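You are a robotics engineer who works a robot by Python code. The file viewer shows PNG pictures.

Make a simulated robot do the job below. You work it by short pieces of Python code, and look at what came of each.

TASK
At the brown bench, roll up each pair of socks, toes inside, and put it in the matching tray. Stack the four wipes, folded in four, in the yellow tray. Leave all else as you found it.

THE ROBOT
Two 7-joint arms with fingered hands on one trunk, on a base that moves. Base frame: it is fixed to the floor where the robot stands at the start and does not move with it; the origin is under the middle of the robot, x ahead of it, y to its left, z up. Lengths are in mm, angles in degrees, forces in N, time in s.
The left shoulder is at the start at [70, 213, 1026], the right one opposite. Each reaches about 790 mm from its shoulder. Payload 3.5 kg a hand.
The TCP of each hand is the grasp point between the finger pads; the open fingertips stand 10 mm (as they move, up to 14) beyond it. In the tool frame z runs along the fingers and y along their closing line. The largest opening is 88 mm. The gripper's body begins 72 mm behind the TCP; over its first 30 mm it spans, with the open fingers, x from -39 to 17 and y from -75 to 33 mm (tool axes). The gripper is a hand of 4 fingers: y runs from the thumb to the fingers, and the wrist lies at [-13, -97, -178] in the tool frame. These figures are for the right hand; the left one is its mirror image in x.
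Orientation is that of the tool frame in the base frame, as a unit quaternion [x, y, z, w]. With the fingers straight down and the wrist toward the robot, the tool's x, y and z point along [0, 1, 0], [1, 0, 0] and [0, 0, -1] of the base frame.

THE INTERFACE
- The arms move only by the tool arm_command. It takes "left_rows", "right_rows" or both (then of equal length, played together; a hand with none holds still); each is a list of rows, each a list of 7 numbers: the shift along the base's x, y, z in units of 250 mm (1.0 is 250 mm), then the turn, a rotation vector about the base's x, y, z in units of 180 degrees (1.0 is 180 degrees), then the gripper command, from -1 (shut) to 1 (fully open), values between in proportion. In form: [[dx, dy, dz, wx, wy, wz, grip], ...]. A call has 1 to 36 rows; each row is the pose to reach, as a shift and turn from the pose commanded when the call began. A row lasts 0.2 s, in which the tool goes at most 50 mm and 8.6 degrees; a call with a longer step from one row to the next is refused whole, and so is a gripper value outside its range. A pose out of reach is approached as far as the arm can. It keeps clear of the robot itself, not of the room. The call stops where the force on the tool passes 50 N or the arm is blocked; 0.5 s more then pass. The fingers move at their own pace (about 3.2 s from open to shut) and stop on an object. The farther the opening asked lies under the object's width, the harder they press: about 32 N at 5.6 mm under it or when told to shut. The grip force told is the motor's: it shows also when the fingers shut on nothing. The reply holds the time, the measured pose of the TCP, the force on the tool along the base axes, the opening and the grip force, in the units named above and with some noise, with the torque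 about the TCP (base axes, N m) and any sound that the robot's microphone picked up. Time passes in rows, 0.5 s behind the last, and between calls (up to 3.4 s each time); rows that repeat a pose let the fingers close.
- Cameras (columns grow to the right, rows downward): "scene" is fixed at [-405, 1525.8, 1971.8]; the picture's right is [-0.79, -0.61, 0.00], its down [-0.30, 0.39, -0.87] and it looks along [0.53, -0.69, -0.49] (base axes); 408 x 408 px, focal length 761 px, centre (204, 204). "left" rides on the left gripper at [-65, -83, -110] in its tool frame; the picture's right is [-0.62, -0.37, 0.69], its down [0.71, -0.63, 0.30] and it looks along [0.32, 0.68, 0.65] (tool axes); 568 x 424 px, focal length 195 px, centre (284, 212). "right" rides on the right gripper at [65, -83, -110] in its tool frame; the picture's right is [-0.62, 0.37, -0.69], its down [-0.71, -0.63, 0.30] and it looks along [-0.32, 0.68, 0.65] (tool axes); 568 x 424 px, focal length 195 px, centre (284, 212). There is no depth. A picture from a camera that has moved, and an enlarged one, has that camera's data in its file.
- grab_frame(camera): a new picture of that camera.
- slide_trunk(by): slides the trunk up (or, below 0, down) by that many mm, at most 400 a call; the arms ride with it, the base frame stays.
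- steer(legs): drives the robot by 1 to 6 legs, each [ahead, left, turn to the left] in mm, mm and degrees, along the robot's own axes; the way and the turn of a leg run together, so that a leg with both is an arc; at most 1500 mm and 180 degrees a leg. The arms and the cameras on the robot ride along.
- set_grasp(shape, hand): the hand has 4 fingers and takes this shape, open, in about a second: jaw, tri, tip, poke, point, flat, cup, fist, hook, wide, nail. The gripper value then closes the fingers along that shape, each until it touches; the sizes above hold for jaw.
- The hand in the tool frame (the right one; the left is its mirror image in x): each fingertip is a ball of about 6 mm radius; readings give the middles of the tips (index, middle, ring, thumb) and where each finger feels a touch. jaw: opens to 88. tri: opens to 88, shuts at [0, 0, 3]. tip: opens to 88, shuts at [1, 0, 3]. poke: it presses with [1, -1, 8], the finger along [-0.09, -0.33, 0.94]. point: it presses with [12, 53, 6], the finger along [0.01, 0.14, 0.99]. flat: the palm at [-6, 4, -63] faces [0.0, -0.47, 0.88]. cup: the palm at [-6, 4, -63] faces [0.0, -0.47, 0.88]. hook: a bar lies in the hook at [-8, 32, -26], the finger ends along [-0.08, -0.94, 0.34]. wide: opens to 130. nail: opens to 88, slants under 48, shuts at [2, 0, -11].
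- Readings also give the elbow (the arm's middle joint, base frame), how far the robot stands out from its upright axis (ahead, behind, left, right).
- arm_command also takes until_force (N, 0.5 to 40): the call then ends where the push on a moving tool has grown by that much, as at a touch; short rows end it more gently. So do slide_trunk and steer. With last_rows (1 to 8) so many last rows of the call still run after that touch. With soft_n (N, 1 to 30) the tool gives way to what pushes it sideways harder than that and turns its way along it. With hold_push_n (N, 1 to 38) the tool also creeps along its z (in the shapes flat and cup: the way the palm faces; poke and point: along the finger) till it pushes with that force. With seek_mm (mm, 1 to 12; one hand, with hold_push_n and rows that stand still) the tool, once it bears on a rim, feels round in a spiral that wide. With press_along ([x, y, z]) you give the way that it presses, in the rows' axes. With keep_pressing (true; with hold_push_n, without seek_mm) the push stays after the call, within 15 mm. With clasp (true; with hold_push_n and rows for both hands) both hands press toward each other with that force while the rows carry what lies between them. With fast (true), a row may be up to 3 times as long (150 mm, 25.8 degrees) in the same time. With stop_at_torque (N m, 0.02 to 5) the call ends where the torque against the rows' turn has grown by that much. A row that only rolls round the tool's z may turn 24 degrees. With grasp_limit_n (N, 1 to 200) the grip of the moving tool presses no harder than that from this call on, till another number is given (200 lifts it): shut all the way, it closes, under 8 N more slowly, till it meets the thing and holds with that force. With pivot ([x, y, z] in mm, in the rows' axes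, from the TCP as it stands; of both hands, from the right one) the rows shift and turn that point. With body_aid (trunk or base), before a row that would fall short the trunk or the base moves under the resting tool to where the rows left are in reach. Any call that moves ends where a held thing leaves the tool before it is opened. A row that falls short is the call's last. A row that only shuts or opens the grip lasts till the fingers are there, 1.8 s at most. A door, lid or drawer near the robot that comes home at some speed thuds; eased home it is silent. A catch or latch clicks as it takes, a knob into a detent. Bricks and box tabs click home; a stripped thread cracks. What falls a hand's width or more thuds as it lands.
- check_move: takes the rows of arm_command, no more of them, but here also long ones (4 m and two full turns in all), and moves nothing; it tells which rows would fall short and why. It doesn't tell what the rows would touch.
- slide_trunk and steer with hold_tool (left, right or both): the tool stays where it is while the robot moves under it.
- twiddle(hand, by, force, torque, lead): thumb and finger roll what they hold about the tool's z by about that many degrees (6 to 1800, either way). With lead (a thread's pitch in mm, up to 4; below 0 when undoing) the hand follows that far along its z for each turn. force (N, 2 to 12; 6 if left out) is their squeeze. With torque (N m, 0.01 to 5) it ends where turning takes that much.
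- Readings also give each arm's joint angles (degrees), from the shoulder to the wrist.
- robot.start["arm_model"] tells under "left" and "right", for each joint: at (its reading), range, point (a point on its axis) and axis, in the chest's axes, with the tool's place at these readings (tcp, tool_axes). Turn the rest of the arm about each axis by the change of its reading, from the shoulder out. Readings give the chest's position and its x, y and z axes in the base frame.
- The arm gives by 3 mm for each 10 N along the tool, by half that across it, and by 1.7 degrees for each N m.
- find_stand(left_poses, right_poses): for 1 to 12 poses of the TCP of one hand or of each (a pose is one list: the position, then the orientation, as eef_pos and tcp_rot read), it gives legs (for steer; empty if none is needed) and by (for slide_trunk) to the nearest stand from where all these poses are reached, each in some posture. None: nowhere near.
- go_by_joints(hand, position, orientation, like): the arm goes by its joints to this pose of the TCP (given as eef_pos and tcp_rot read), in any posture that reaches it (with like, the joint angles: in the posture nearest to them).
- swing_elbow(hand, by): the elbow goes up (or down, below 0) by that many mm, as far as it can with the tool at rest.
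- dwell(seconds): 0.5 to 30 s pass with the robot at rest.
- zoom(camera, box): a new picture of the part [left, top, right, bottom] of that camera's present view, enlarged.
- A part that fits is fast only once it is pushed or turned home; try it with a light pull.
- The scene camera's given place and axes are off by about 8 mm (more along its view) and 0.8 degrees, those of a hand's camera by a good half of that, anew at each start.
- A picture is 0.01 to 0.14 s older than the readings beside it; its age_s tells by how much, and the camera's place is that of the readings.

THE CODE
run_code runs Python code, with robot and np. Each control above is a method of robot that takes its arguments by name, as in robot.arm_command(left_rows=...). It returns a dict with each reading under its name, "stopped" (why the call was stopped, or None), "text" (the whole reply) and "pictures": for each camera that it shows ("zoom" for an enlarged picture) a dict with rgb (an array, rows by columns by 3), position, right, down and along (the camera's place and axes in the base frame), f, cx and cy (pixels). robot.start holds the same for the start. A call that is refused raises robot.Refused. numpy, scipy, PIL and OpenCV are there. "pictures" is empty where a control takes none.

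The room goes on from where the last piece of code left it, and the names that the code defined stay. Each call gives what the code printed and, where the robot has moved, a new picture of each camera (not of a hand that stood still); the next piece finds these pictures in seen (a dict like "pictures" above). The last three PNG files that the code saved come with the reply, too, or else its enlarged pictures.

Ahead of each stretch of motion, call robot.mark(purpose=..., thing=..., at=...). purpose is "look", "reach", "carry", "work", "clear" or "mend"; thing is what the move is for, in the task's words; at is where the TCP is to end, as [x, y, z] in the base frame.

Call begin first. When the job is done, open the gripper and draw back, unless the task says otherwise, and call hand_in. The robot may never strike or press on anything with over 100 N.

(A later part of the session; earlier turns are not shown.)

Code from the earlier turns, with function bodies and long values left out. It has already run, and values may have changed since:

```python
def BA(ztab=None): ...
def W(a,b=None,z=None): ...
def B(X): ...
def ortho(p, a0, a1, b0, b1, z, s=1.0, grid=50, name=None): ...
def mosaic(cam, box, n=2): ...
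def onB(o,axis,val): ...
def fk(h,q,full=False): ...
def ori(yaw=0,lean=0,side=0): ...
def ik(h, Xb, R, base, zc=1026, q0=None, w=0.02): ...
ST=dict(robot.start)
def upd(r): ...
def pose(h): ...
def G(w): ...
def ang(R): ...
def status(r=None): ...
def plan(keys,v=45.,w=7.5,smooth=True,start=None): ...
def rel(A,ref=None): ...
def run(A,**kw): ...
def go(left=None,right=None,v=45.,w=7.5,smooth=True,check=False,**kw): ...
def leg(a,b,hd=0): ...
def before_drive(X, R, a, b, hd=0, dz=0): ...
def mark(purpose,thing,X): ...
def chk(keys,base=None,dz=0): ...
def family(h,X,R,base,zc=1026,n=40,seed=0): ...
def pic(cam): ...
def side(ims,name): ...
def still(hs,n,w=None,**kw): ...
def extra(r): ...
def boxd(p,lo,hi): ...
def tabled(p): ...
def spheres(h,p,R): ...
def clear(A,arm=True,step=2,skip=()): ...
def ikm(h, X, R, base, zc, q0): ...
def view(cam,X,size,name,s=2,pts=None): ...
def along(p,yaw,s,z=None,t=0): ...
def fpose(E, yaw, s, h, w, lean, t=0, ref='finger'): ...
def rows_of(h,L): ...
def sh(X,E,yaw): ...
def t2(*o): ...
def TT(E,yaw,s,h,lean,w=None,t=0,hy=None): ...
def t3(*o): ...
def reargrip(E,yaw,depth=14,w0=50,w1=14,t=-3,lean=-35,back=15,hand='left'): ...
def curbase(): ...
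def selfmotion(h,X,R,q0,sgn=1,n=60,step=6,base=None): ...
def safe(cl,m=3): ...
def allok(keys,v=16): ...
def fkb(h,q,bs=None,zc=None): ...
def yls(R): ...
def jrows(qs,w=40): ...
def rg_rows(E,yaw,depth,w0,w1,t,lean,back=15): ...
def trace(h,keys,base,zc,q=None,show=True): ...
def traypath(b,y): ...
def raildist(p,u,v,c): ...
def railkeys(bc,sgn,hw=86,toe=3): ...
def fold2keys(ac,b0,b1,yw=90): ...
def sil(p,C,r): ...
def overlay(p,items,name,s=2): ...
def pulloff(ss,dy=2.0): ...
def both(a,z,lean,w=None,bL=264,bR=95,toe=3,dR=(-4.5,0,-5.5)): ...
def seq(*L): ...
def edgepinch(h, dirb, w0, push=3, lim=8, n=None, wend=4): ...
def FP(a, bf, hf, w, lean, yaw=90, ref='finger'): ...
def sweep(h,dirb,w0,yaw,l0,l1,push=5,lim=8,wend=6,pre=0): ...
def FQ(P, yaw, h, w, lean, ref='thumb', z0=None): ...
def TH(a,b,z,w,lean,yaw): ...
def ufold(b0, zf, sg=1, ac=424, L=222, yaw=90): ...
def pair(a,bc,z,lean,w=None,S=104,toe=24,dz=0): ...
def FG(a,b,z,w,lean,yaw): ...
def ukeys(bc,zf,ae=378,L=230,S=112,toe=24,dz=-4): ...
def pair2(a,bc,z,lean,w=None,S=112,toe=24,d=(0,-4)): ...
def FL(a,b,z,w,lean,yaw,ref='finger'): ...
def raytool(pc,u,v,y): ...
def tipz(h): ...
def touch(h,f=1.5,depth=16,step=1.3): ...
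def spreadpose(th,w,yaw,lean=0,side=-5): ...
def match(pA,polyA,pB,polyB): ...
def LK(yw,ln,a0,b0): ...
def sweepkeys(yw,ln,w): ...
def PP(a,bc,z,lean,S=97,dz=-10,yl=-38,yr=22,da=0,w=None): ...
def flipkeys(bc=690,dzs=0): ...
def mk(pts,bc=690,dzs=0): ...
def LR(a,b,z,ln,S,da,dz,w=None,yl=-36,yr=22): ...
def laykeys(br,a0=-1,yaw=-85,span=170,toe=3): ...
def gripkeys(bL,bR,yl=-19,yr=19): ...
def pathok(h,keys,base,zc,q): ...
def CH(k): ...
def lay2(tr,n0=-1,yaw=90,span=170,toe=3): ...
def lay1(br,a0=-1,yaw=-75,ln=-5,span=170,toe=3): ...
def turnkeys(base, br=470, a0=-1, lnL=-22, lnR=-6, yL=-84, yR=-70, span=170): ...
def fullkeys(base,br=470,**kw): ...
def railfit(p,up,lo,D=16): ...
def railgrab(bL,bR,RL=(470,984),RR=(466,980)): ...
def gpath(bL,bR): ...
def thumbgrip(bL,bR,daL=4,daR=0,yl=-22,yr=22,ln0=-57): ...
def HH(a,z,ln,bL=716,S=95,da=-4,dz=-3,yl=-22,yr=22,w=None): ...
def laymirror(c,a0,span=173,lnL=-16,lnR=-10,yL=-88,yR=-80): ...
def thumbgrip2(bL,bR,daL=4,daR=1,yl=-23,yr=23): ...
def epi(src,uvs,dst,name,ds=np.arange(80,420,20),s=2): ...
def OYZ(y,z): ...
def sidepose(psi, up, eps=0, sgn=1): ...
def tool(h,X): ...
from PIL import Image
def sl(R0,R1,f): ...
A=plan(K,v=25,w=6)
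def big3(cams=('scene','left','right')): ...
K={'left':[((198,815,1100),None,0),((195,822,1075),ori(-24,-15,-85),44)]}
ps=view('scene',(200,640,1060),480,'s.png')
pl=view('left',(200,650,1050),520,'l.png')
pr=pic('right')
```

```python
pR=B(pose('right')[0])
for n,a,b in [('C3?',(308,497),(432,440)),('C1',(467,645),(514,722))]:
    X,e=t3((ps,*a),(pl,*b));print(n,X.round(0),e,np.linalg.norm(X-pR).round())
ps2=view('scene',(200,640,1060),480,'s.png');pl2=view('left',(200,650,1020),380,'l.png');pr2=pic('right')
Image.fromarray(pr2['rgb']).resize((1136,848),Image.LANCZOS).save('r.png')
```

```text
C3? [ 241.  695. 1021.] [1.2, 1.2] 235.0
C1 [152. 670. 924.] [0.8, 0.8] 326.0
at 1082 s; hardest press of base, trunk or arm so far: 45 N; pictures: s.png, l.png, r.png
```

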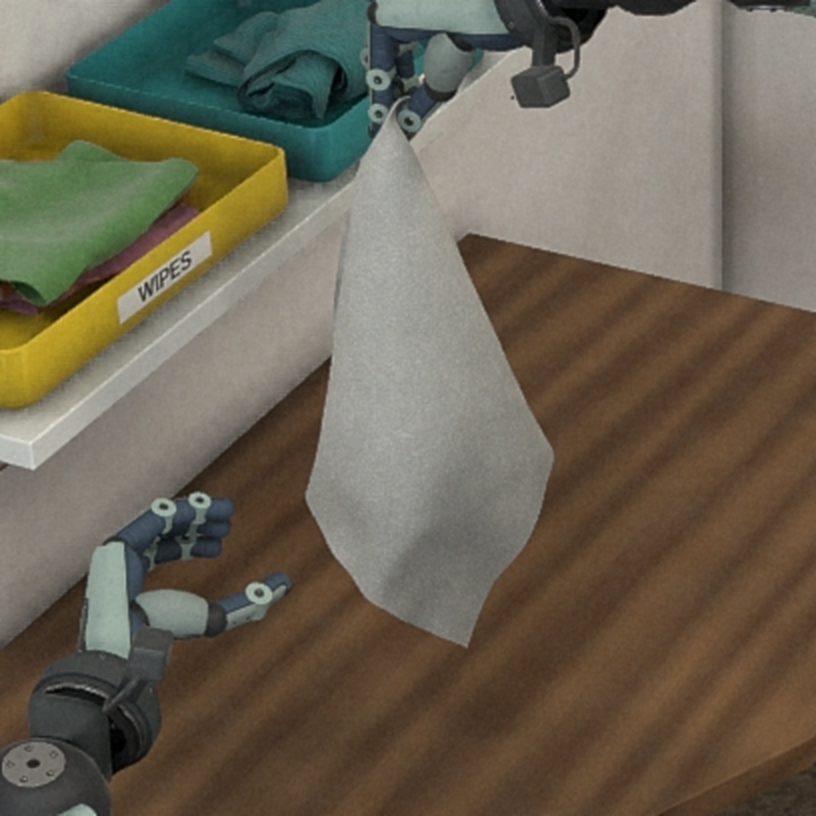

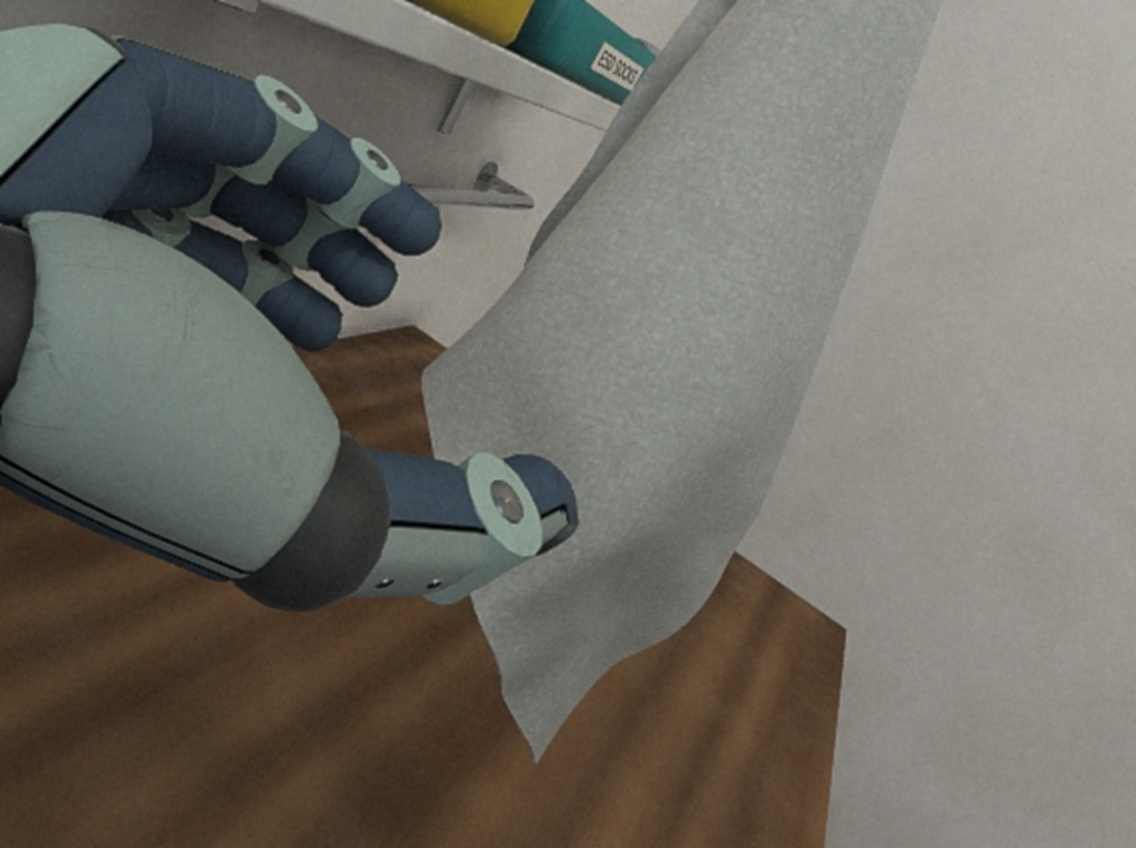

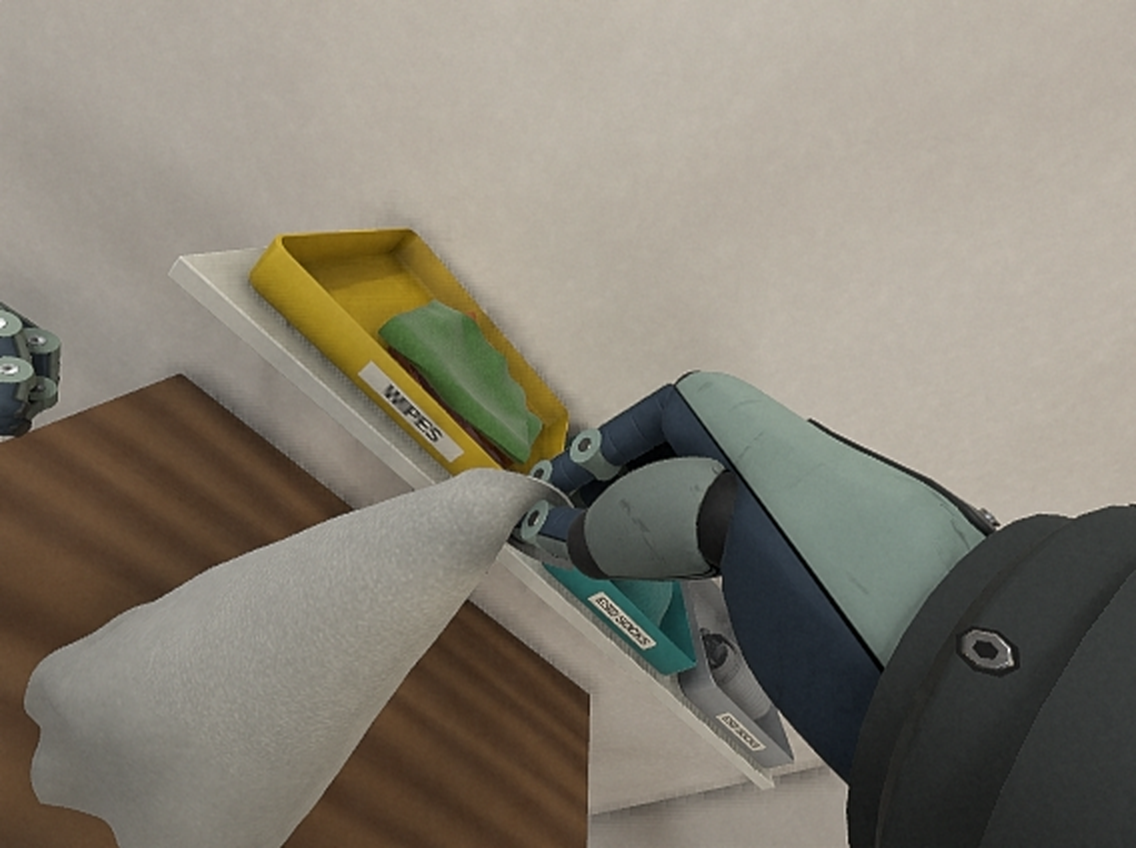

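```python
bs=(-306.8,738.5,-0.2);q0=ST['right_joint angles'];pR,RR0=pose('right')
for X in [(198,641,1245),(200,620,1180)]:
  for psi in (0,30,50,70,90):
    out=[]
    for up in (-120,-135,-150):
        for eps in (0,20):
            R=sidepose(psi,up,eps)
            ks=[(B(pR)+(np.array(X)-B(pR))*f,sl(RR0,R,f)) for f in (.25,.5,.75,1)]
            e,mm,q,_=pathok('right',ks,bs,1029,q0);out.append((up,eps,e,int(mm)))
    print(X,psi,out)
```

```text
(198, 641, 1245) 0 [(-120, 0, 16.7, 3), (-120, 20, 0, 3), (-135, 0, 27.4, 3), (-135, 20, 2.0, 3), (-150, 0, 36.9, 3), (-150, 20, 24.1, 3)]
(198, 641, 1245) 30 [(-120, 0, 0, 5), (-120, 20, 0, 3), (-135, 0, 0, 3), (-135, 20, 0, 3), (-150, 0, 0, 3), (-150, 20, 0, 3)]
(198, 641, 1245) 50 [(-120, 0, 0, 5), (-120, 20, 0, 5), (-135, 0, 0, 3), (-135, 20, 0, 3), (-150, 0, 0, 3), (-150, 20, 0, 3)]
(198, 641, 1245) 70 [(-120, 0, 0, 6), (-120, 20, 0, 6), (-135, 0, 0, 3), (-135, 20, 0, 5), (-150, 0, 0, 3), (-150, 20, 0, 3)]
(198, 641, 1245) 90 [(-120, 0, 0, 6), (-120, 20, 0, 7), (-135, 0, 0, 5), (-135, 20, 0, 6), (-150, 0, 0, 4), (-150, 20, 0, 5)]
(200, 620, 1180) 0 [(-120, 0, 0, 3), (-120, 20, 0, 4), (-135, 0, 2.8, 3), (-135, 20, 0, 3), (-150, 0, 17.8, 3), (-150, 20, 12.2, 3)]
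(200, 620, 1180) 30 [(-120, 0, 0, 6), (-120, 20, 0, 5), (-135, 0, 0, 5), (-135, 20, 0, 3), (-150, 0, 0, 3), (-150, 20, 0, 3)]
(200, 620, 1180) 50 [(-120, 0, 0, 6), (-120, 20, 0, 6), (-135, 0, 0, 4), (-135, 20, 0, 4), (-150, 0, 0, 3), (-150, 20, 0, 3)]
(200, 620, 1180) 70 [(-120, 0, 0, 7), (-120, 20, 0, 7), (-135, 0, 0, 6), (-135, 20, 0, 5), (-150, 0, 0, 4), (-150, 20, 0, 5)]
(200, 620, 1180) 90 [(-120, 0, 0, 7), (-120, 20, 0, 7), (-135, 0, 0, 6), (-135, 20, 0, 6), (-150, 0, 0, 5), (-150, 20, 0, 5)]
at 1082 s; hardest press of base, trunk or arm so far: 45 N; pictures: none, as the robot has not moved
```

```python
R2=sidepose(50,-138,15)
K={'right':[((205,630,1225),R2,None)]}
print(allok(K))
if allok(K):
    mark('work','white wipe',(205,630,1225))
    go(**K,v=20,w=6);still(['right'],6);status()
ps=view('scene',(200,640,1060),480,'s.png');pl=view('left',(200,650,1050),520,'l.png');pr=pic('right')
Image.fromarray(pr['rgb']).resize((1136,848),Image.LANCZOS).save('r.png')
```

```text
True
left [ 194.8  821.5 1074.9] yaw/lean/side [-24.3 -14.9 -85. ] w 43.2 gf 0.0 F [0.2, -1.5, -1.4] q [92, 60, 90, 100, -5, -37, -9] elbow [ -63.9 1188.6 1036.9]
right [ 204.7  628.2 1225.1] yaw/lean/side [ 49.6 -14.9 -47.8] w 0.0 gf 8.4 F [1.0, 2.4, 0.3] q [160, 28, 73, 99, 64, -2, -73] elbow [-136.3  408.4 1282.9]
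t 1086.9 base [-306.8  738.5] -0.2 chest z 1028.9 stopped None
at 1087 s; hardest press of base, trunk or arm so far: 45 N; pictures: scene, right, s.png, l.png, r.png
```

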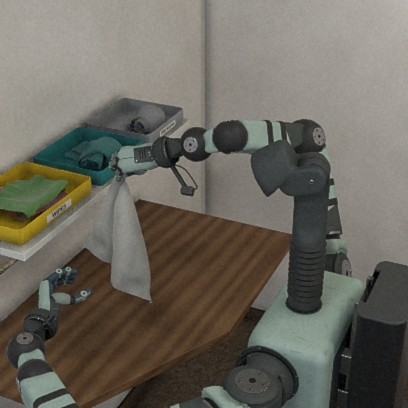

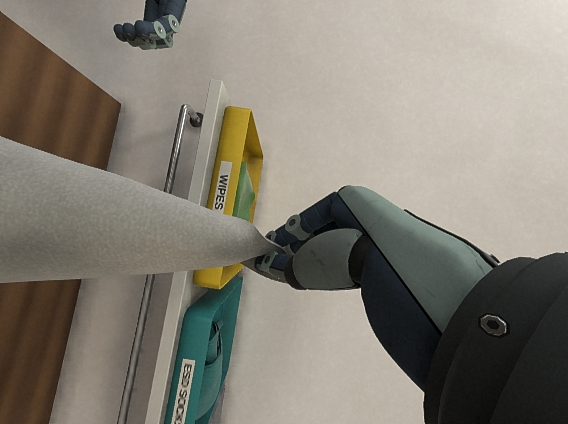

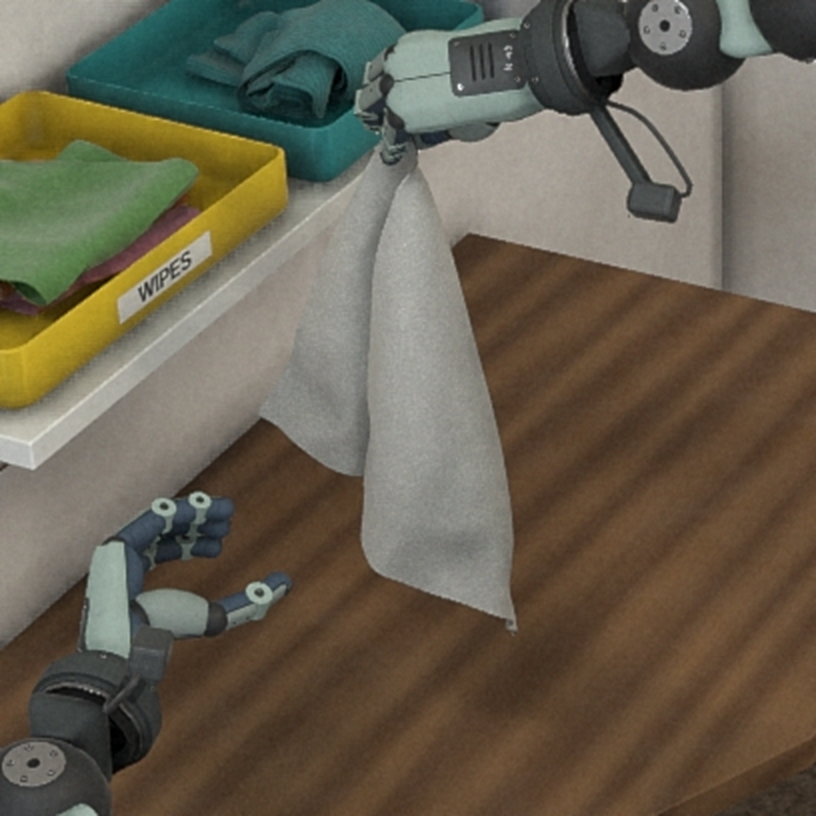

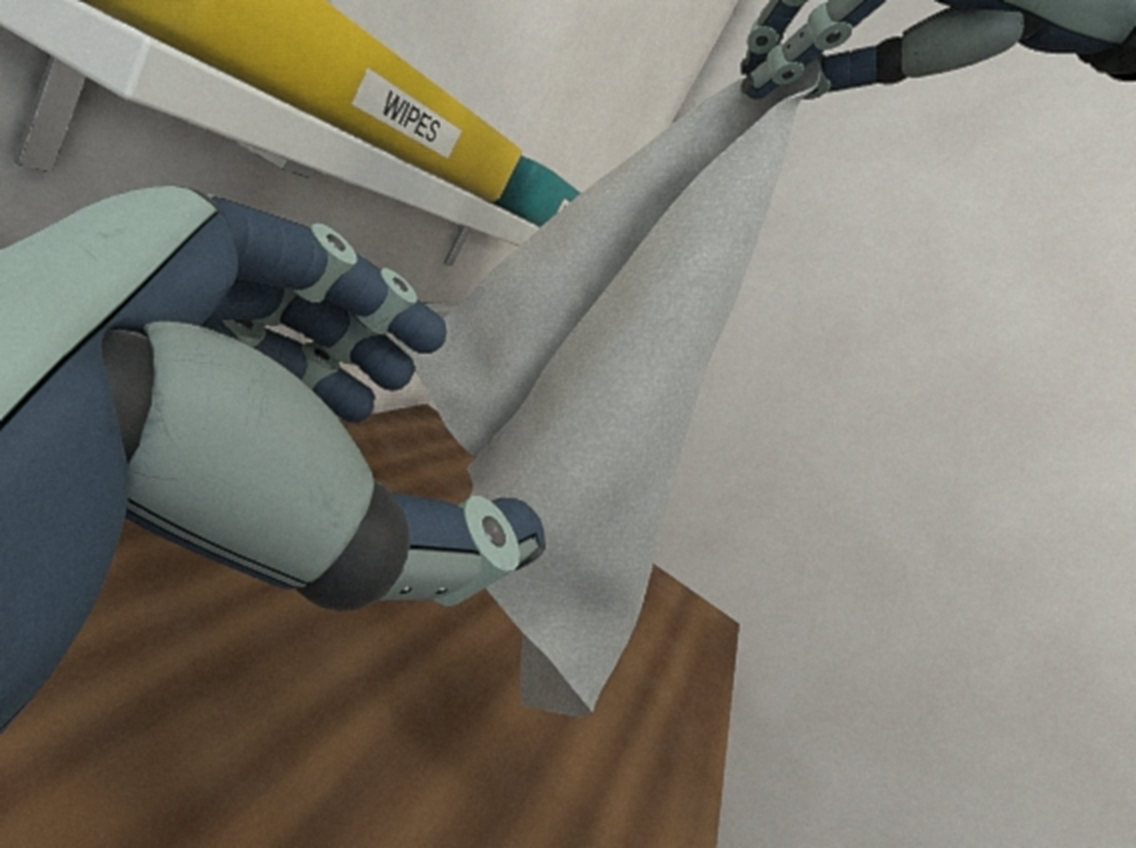

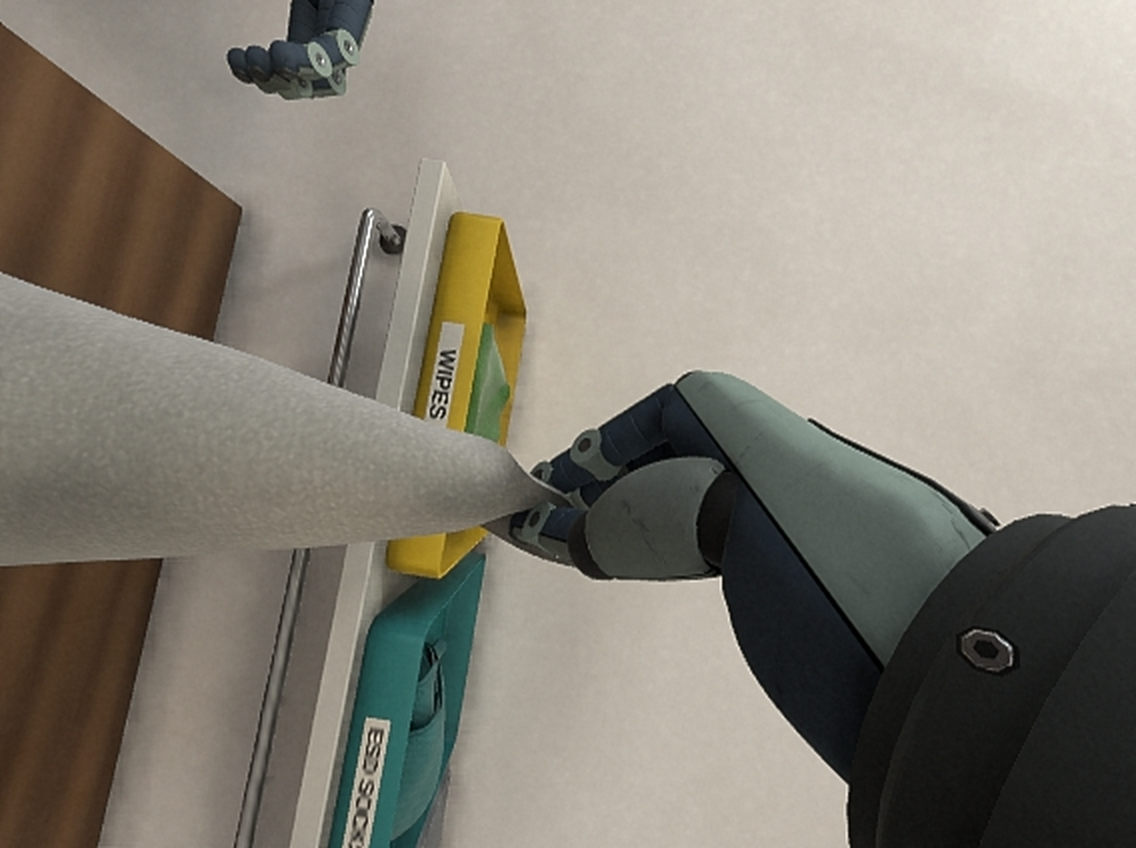

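```python
pR=B(pose('right')[0])
epi(ps,[(375,570),(362,535),(513,622),(260,412),(360,476)],pl,'e.png',ds=np.arange(1350,1750,20))
for n,a,b in [('left of near flap',(370,562),(470,468)),('fold bottom',(513,620),(592,712)),('C4',(260,412),(412,372))]:
    X,e=t3((ps,*a),(pl,*b));print(n,X.round(0),e,np.linalg.norm(X-pR).round())
print(B(ps['position']),np.linalg.norm(B(ps['position'])-pR))
ps2=view('scene',(180,640,1000),260,'s.png');pl2=view('left',(190,660,1020),300,'l.png')
```

```text
left of near flap [ 201.  713. 1014.] [19.1, 19.1] 227.0
fold bottom [127. 658. 943.] [1.9, 1.9] 294.0
C4 [ 297.  643. 1029.] [8.3, 8.3] 217.0
[-577.4 1868.  1978.8] 1648.2864253520986
at 1087 s; hardest press of base, trunk or arm so far: 45 N; pictures: e.png, s.png, l.png
```

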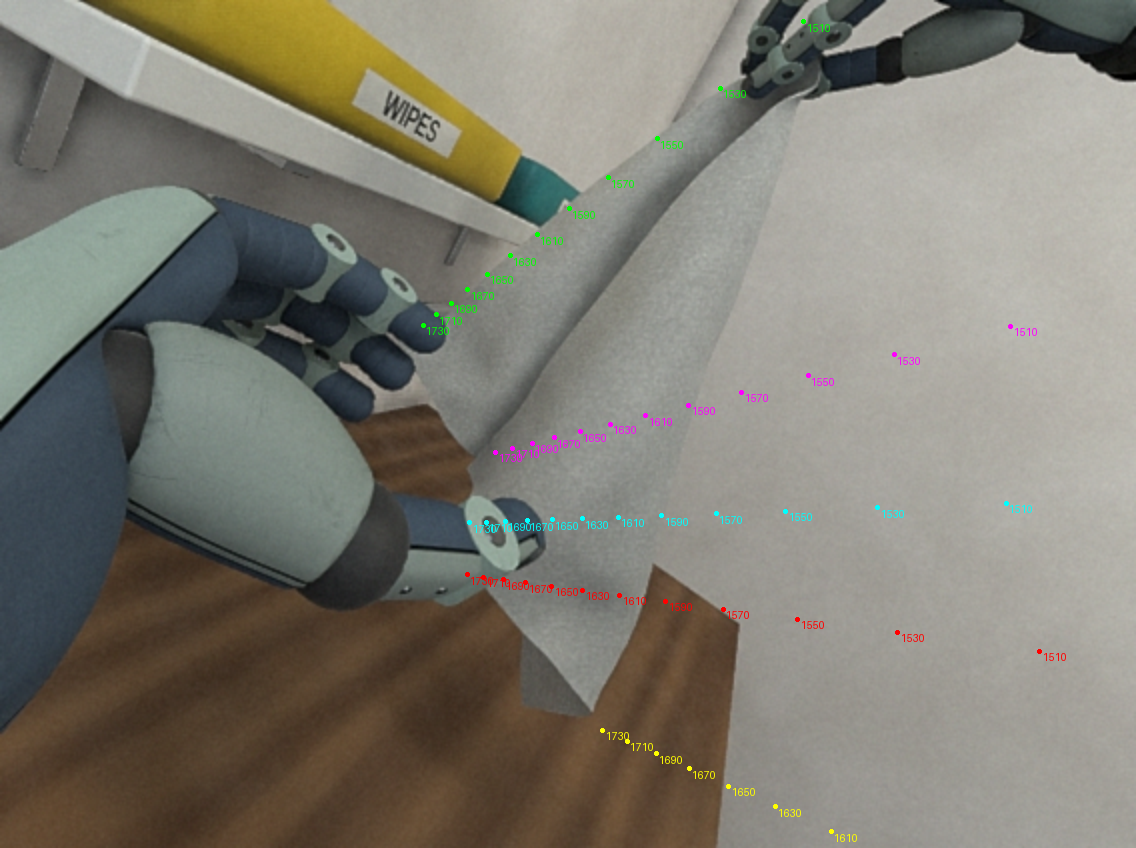

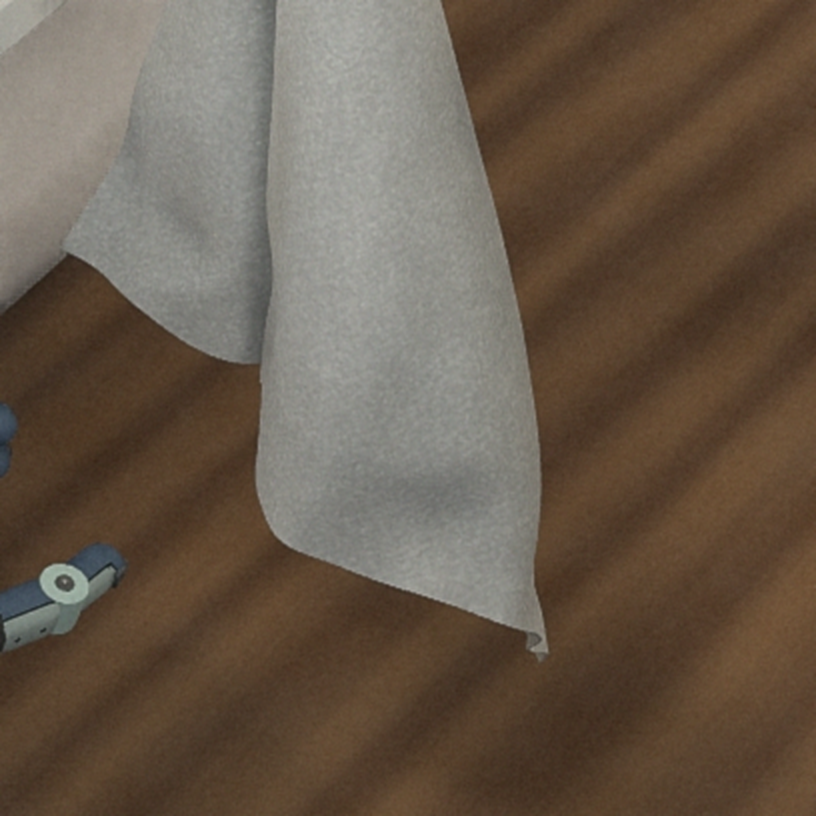

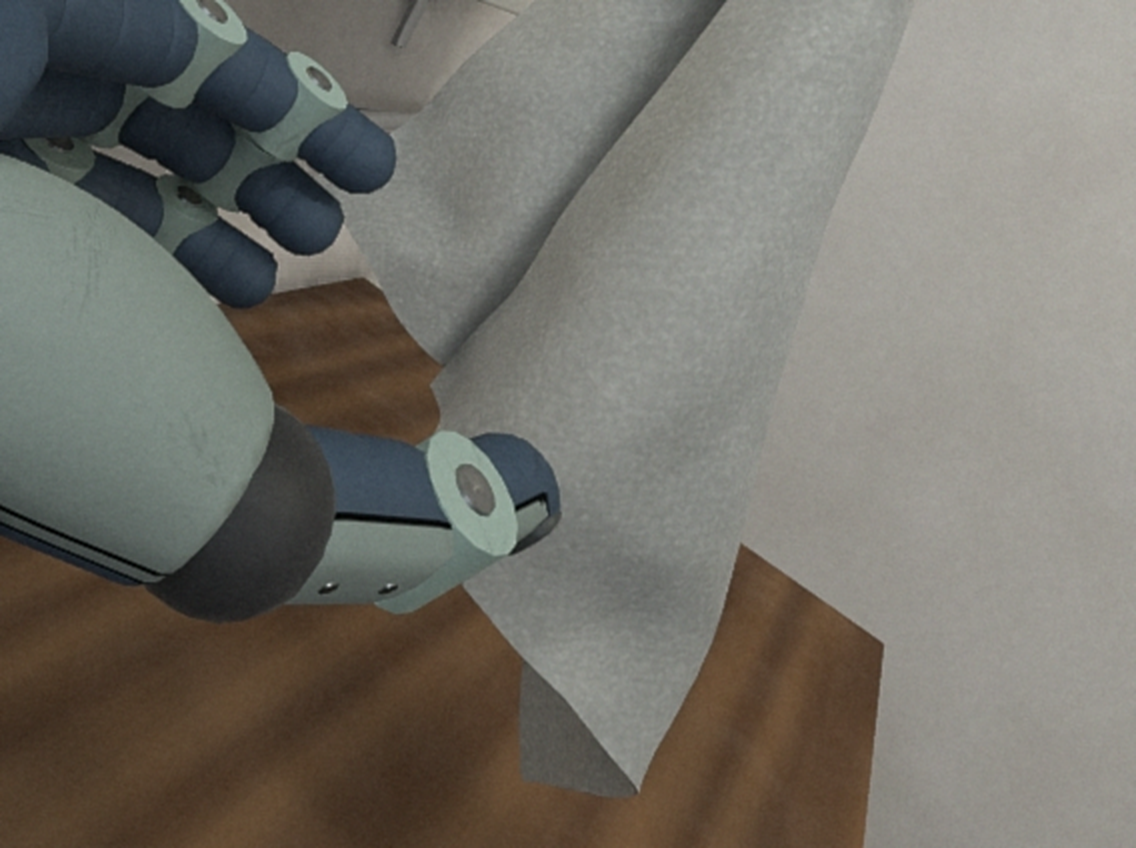

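```python
pts={}
for n,a,b in [('cand',(261,380),(430,385)),('fold bottom',(540,635),(637,794)),('C1',(545,660),(522,778)),('round',(285,542),(445,560))]:
    X,e=t3((ps2,*a),(pl2,*b));pts[n]=X;print(n,X.round(0),e,np.linalg.norm(X-pR).round())
epi(pl2,[(430,385),(440,425),(463,588),(565,700),(522,778)],ps2,'e.png',ds=np.arange(160,420,20))
print(B(pl2['position']))
pl3=view('left',pts['cand'],130,'l.png');ps3=view('scene',pts['cand'],170,'s.png')
```

```text
cand [236. 641. 997.] [0.4, 0.4] 230.0
fold bottom [127. 658. 943.] [1.5, 1.5] 294.0
C1 [154. 609. 891.] [1.3, 1.3] 338.0
round [195. 696. 982.] [0.8, 0.8] 252.0
[ 149.6  957.2 1124. ]
at 1087 s; hardest press of base, trunk or arm so far: 45 N; pictures: e.png, l.png, s.png
```

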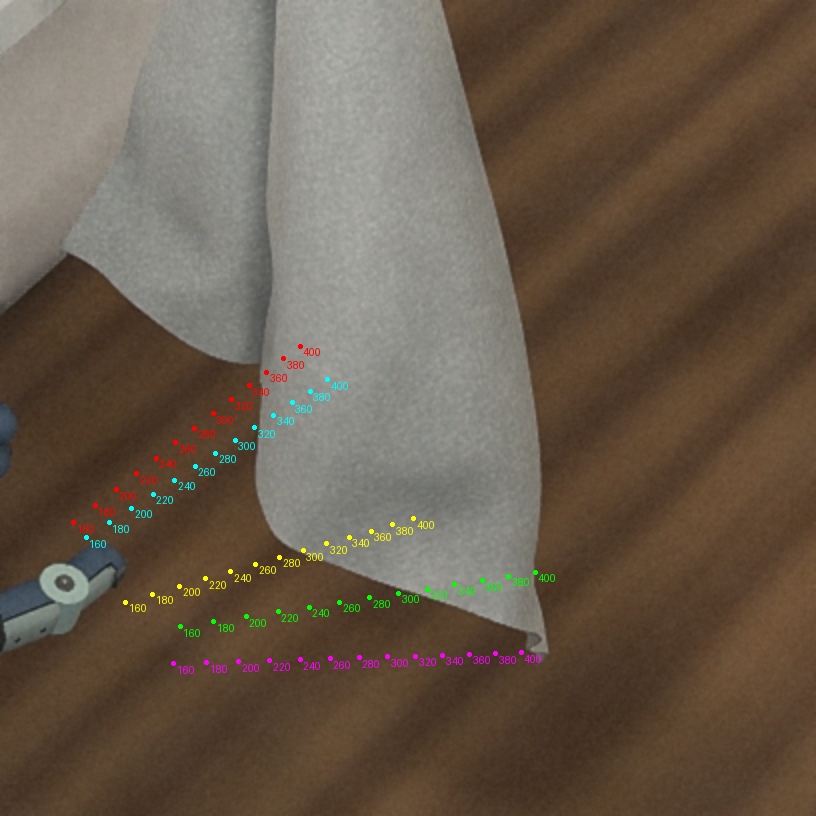

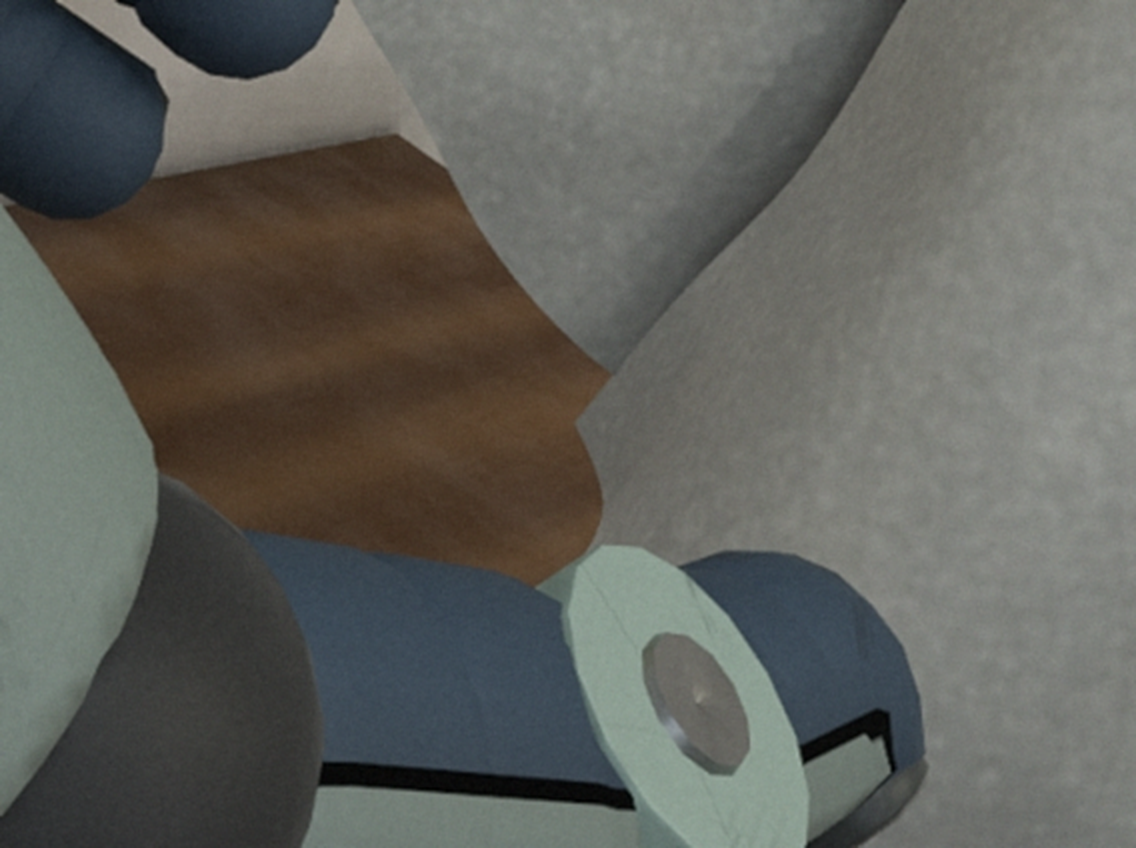

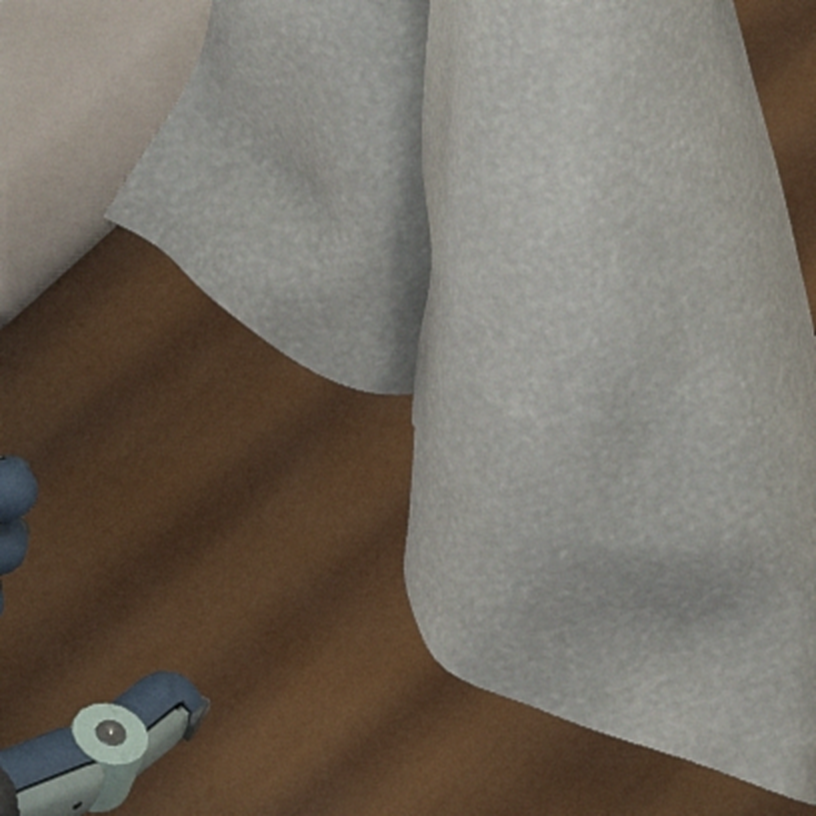

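```python
R3=sidepose(98,-85,15)
K={'right':[((160,625,1220),R3,None)]}
print(allok(K))
for psi in(-30,-45,-60): print(psi,pathok('left',[((175,690,1020),sidepose(psi,10,10,-1))],bs,1029,ST['left_joint angles'])[:3])
if allok(K):
    mark('work','white wipe',(160,625,1220))
    go(**K,v=20,w=6);still(['right'],6);status()
ps=view('scene',(160,640,1060),480,'s.png');pl=view('left',(160,650,1050),520,'l.png');pr=pic('right')
Image.fromarray(pr['rgb']).resize((1136,848),Image.LANCZOS).save('r.png')
```

```text
NOT OK right hand would fall short: row 10, 11 (row 10: the arm would meet the robot's body; short by 3.0 mm and 5.0 degrees; another posture of the arm reaches the last pose; with body_aid the robot looks for a place from which the rows are in reach) {'right': {}}
False
-30 (0, np.float64(47.0), array([ 77.,  39.,  92.,  97., -16., -28.,  -7.]))
-45 (0, np.float64(51.0), array([ 76.,  31.,  96.,  82., -12., -50.,  -3.]))
-60 (0, np.float64(42.0), array([ 76.,  21., 100.,  64.,  -4., -73.,  -3.]))
NOT OK right hand would fall short: row 10, 11 (row 10: the arm would meet the robot's body; short by 3.0 mm and 5.0 degrees; another posture of the arm reaches the last pose; with body_aid the robot looks for a place from which the rows are in reach) {'right': {}}
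at 1087 s; hardest press of base, trunk or arm so far: 45 N; pictures: scene, s.png, l.png, r.png
```

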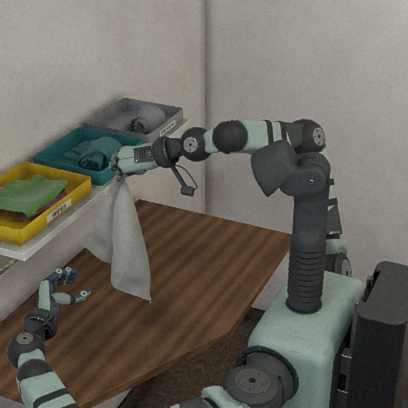

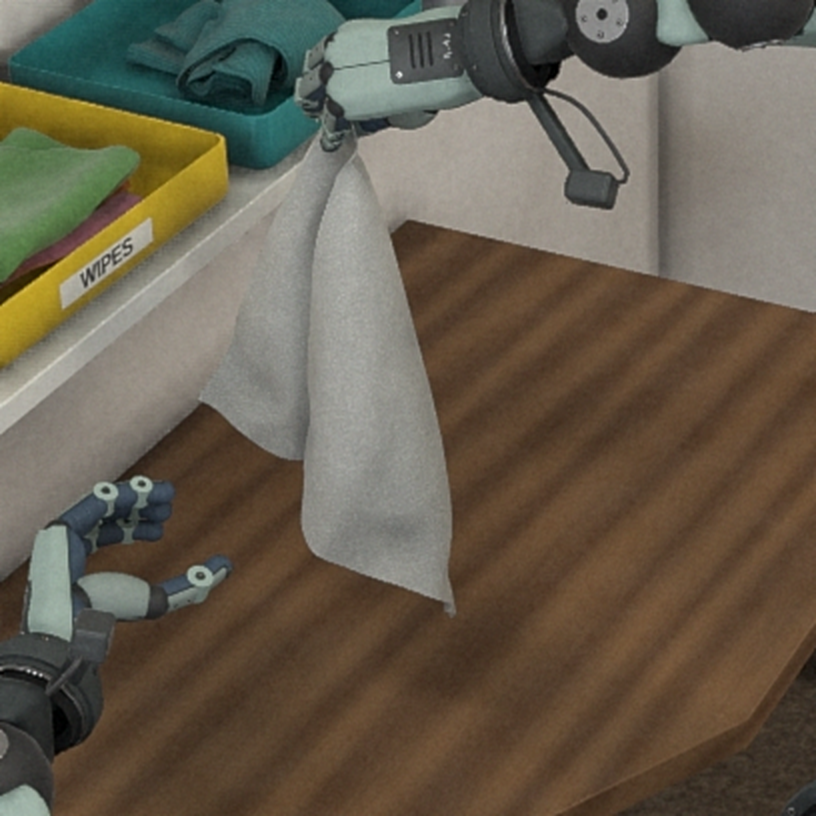

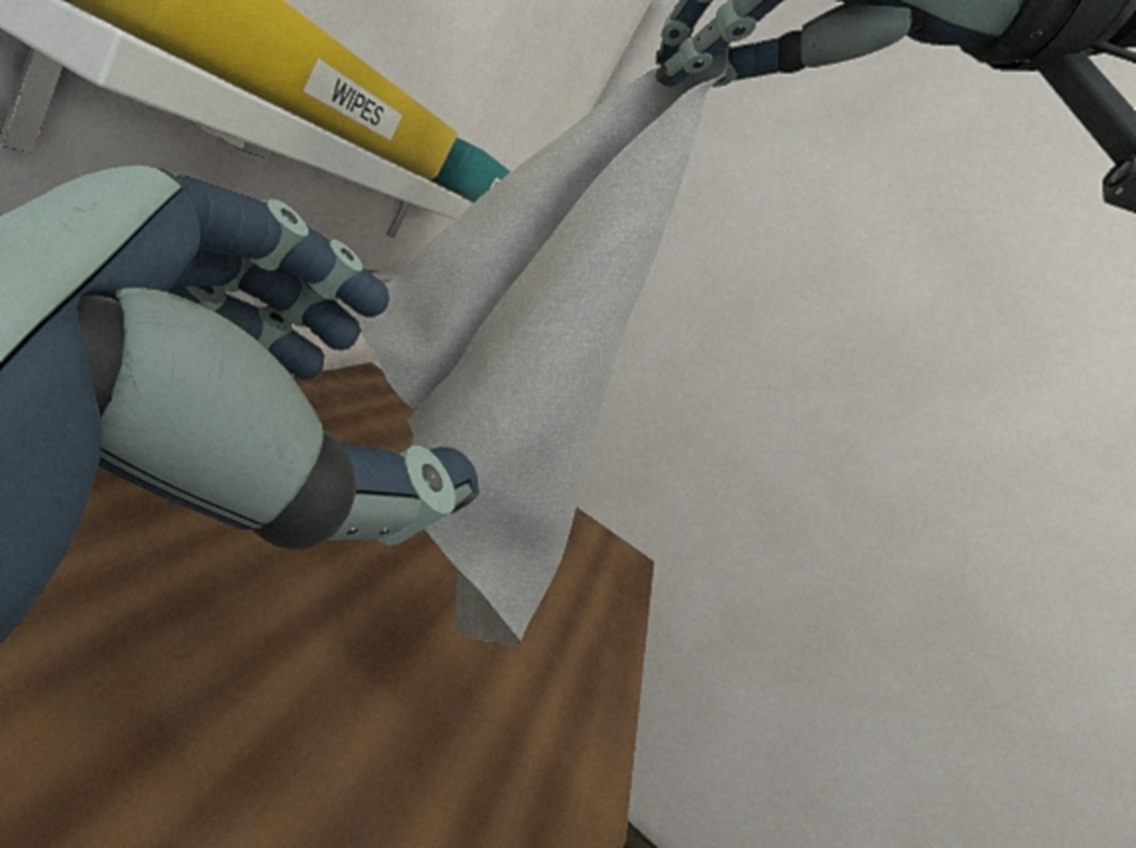

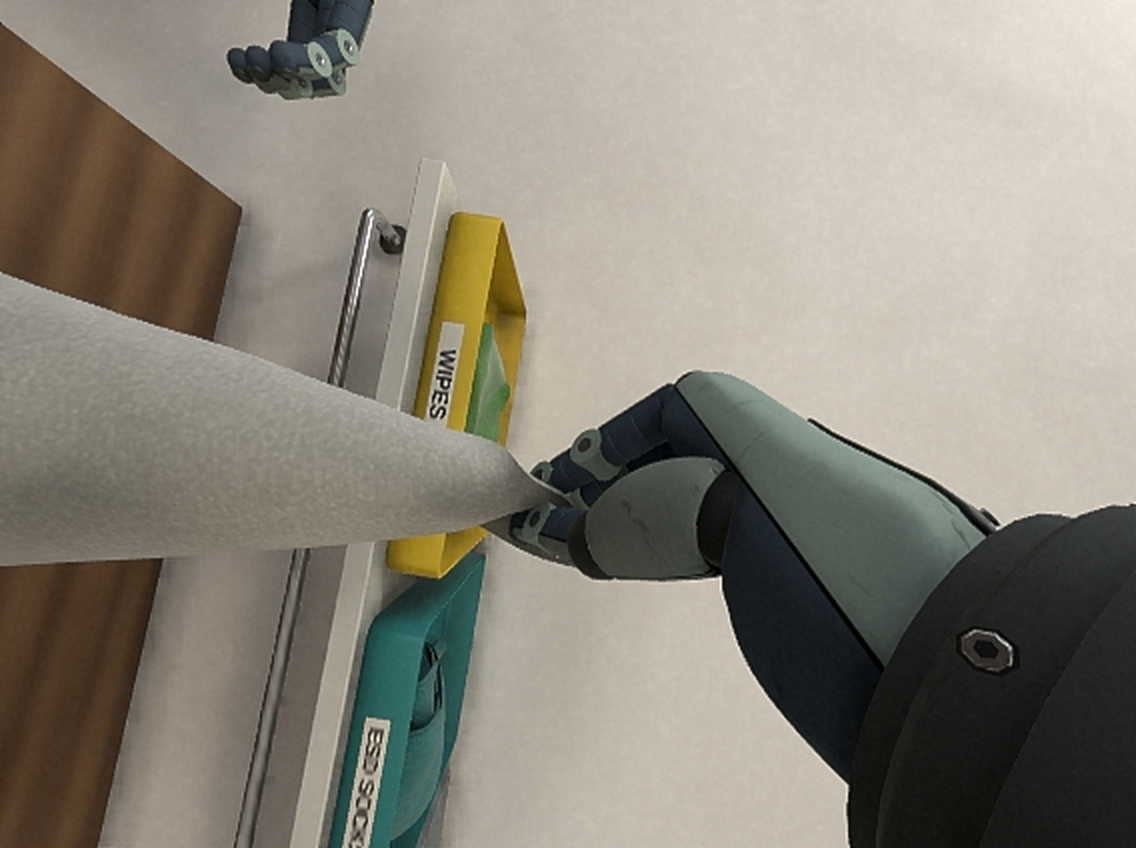

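```python
for X in [(170,625,1220),(170,650,1190)]:
  for psi in(90,105):
    for up in(-85,-100):
        for eps in(15,32,45):
            K={'right':[(X,sidepose(psi,up,eps),None)]}
            A=plan(K,v=20,w=6);c=robot.check_move(**rel(A))['text'];c=' | '.join(l for l in c.split('\n') if 'fingertips at' not in l)
            print(X,psi,up,eps,c[:110])
```

```text
(170, 625, 1220) 90 -85 15 every row is in reach
(170, 625, 1220) 90 -85 32 every row is in reach
(170, 625, 1220) 90 -85 45 every row is in reach
(170, 625, 1220) 90 -100 15 every row is in reach
(170, 625, 1220) 90 -100 32 every row is in reach
(170, 625, 1220) 90 -100 45 every row is in reach
(170, 625, 1220) 105 -85 15 right hand would fall short: row 13, 14, 15 (row 13: the arm would meet the robot's body; short by 2.0 mm and 
(170, 625, 1220) 105 -85 32 right hand would fall short: row 15, 16 (row 15: the arm would meet the robot's body; short by 3.0 mm and 8.0 
(170, 625, 1220) 105 -85 45 right hand would fall short: row 17 (row 17: the arm would meet the robot's body; short by 3.0 mm and 8.0 degr
(170, 625, 1220) 105 -100 15 every row is in reach
(170, 625, 1220) 105 -100 32 every row is in reach
(170, 625, 1220) 105 -100 45 every row is in reach
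(170, 650, 1190) 90 -85 15 every row is in reach
(170, 650, 1190) 90 -85 32 every row is in reach
(170, 650, 1190) 90 -85 45 every row is in reach
(170, 650, 1190) 90 -100 15 every row is in reach
(170, 650, 1190) 90 -100 32 every row is in reach
(170, 650, 1190) 90 -100 45 every row is in reach
(170, 650, 1190) 105 -85 15 right hand would fall short: row 14, 15 (row 14: the arm would meet the robot's body; short by 3.0 mm and 5.0 
(170, 650, 1190) 105 -85 32 right hand would fall short: row 16 (row 16: the arm would meet the robot's body; short by 3.0 mm and 6.0 degr
(170, 650, 1190) 105 -85 45 every row is in reach
(170, 650, 1190) 105 -100 15 every row is in reach
(170, 650, 1190) 105 -100 32 every row is in reach
(170, 650, 1190) 105 -100 45 every row is in reach
at 1087 s; hardest press of base, trunk or arm so far: 45 N; pictures: scene
```

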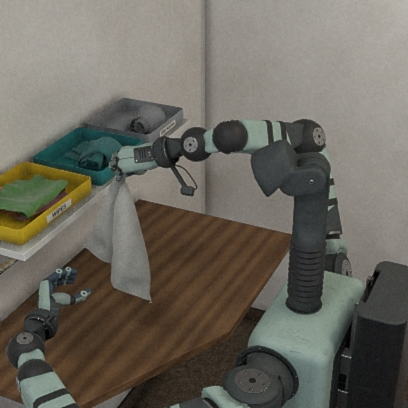

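```python
R3=sidepose(98,-93,40)
K={'right':[((170,630,1215),R3,None)]}
if allok(K):
    mark('work','white wipe',(170,630,1215))
    go(**K,v=20,w=6);still(['right'],6);status()
ps=view('scene',(160,640,1060),480,'s.png');pl=view('left',(160,650,1050),520,'l.png');pr=pic('right')
Image.fromarray(pr['rgb']).resize((1136,848),Image.LANCZOS).save('r.png')
```

```text
left [ 195.   820.9 1074.9] yaw/lean/side [-24.4 -14.8 -85. ] w 43.2 gf 0.1 F [0.4, -1.4, -1.4] q [92, 60, 90, 100, -5, -37, -9] elbow [ -63.9 1188.6 1036.9]
right [ 170.6  629.6 1214.3] yaw/lean/side [ 98.  -40.4  -3.1] w 0.0 gf 8.0 F [-0.9, 0.9, 1.6] q [124, 43, 91, 69, 29, -74, -85] elbow [ -44.1  342.3 1162.1]
t 1092.7 base [-306.8  738.5] -0.2 chest z 1028.7 stopped None
at 1094 s; hardest press of base, trunk or arm so far: 45 N; pictures: scene, right, s.png, l.png, r.png
```

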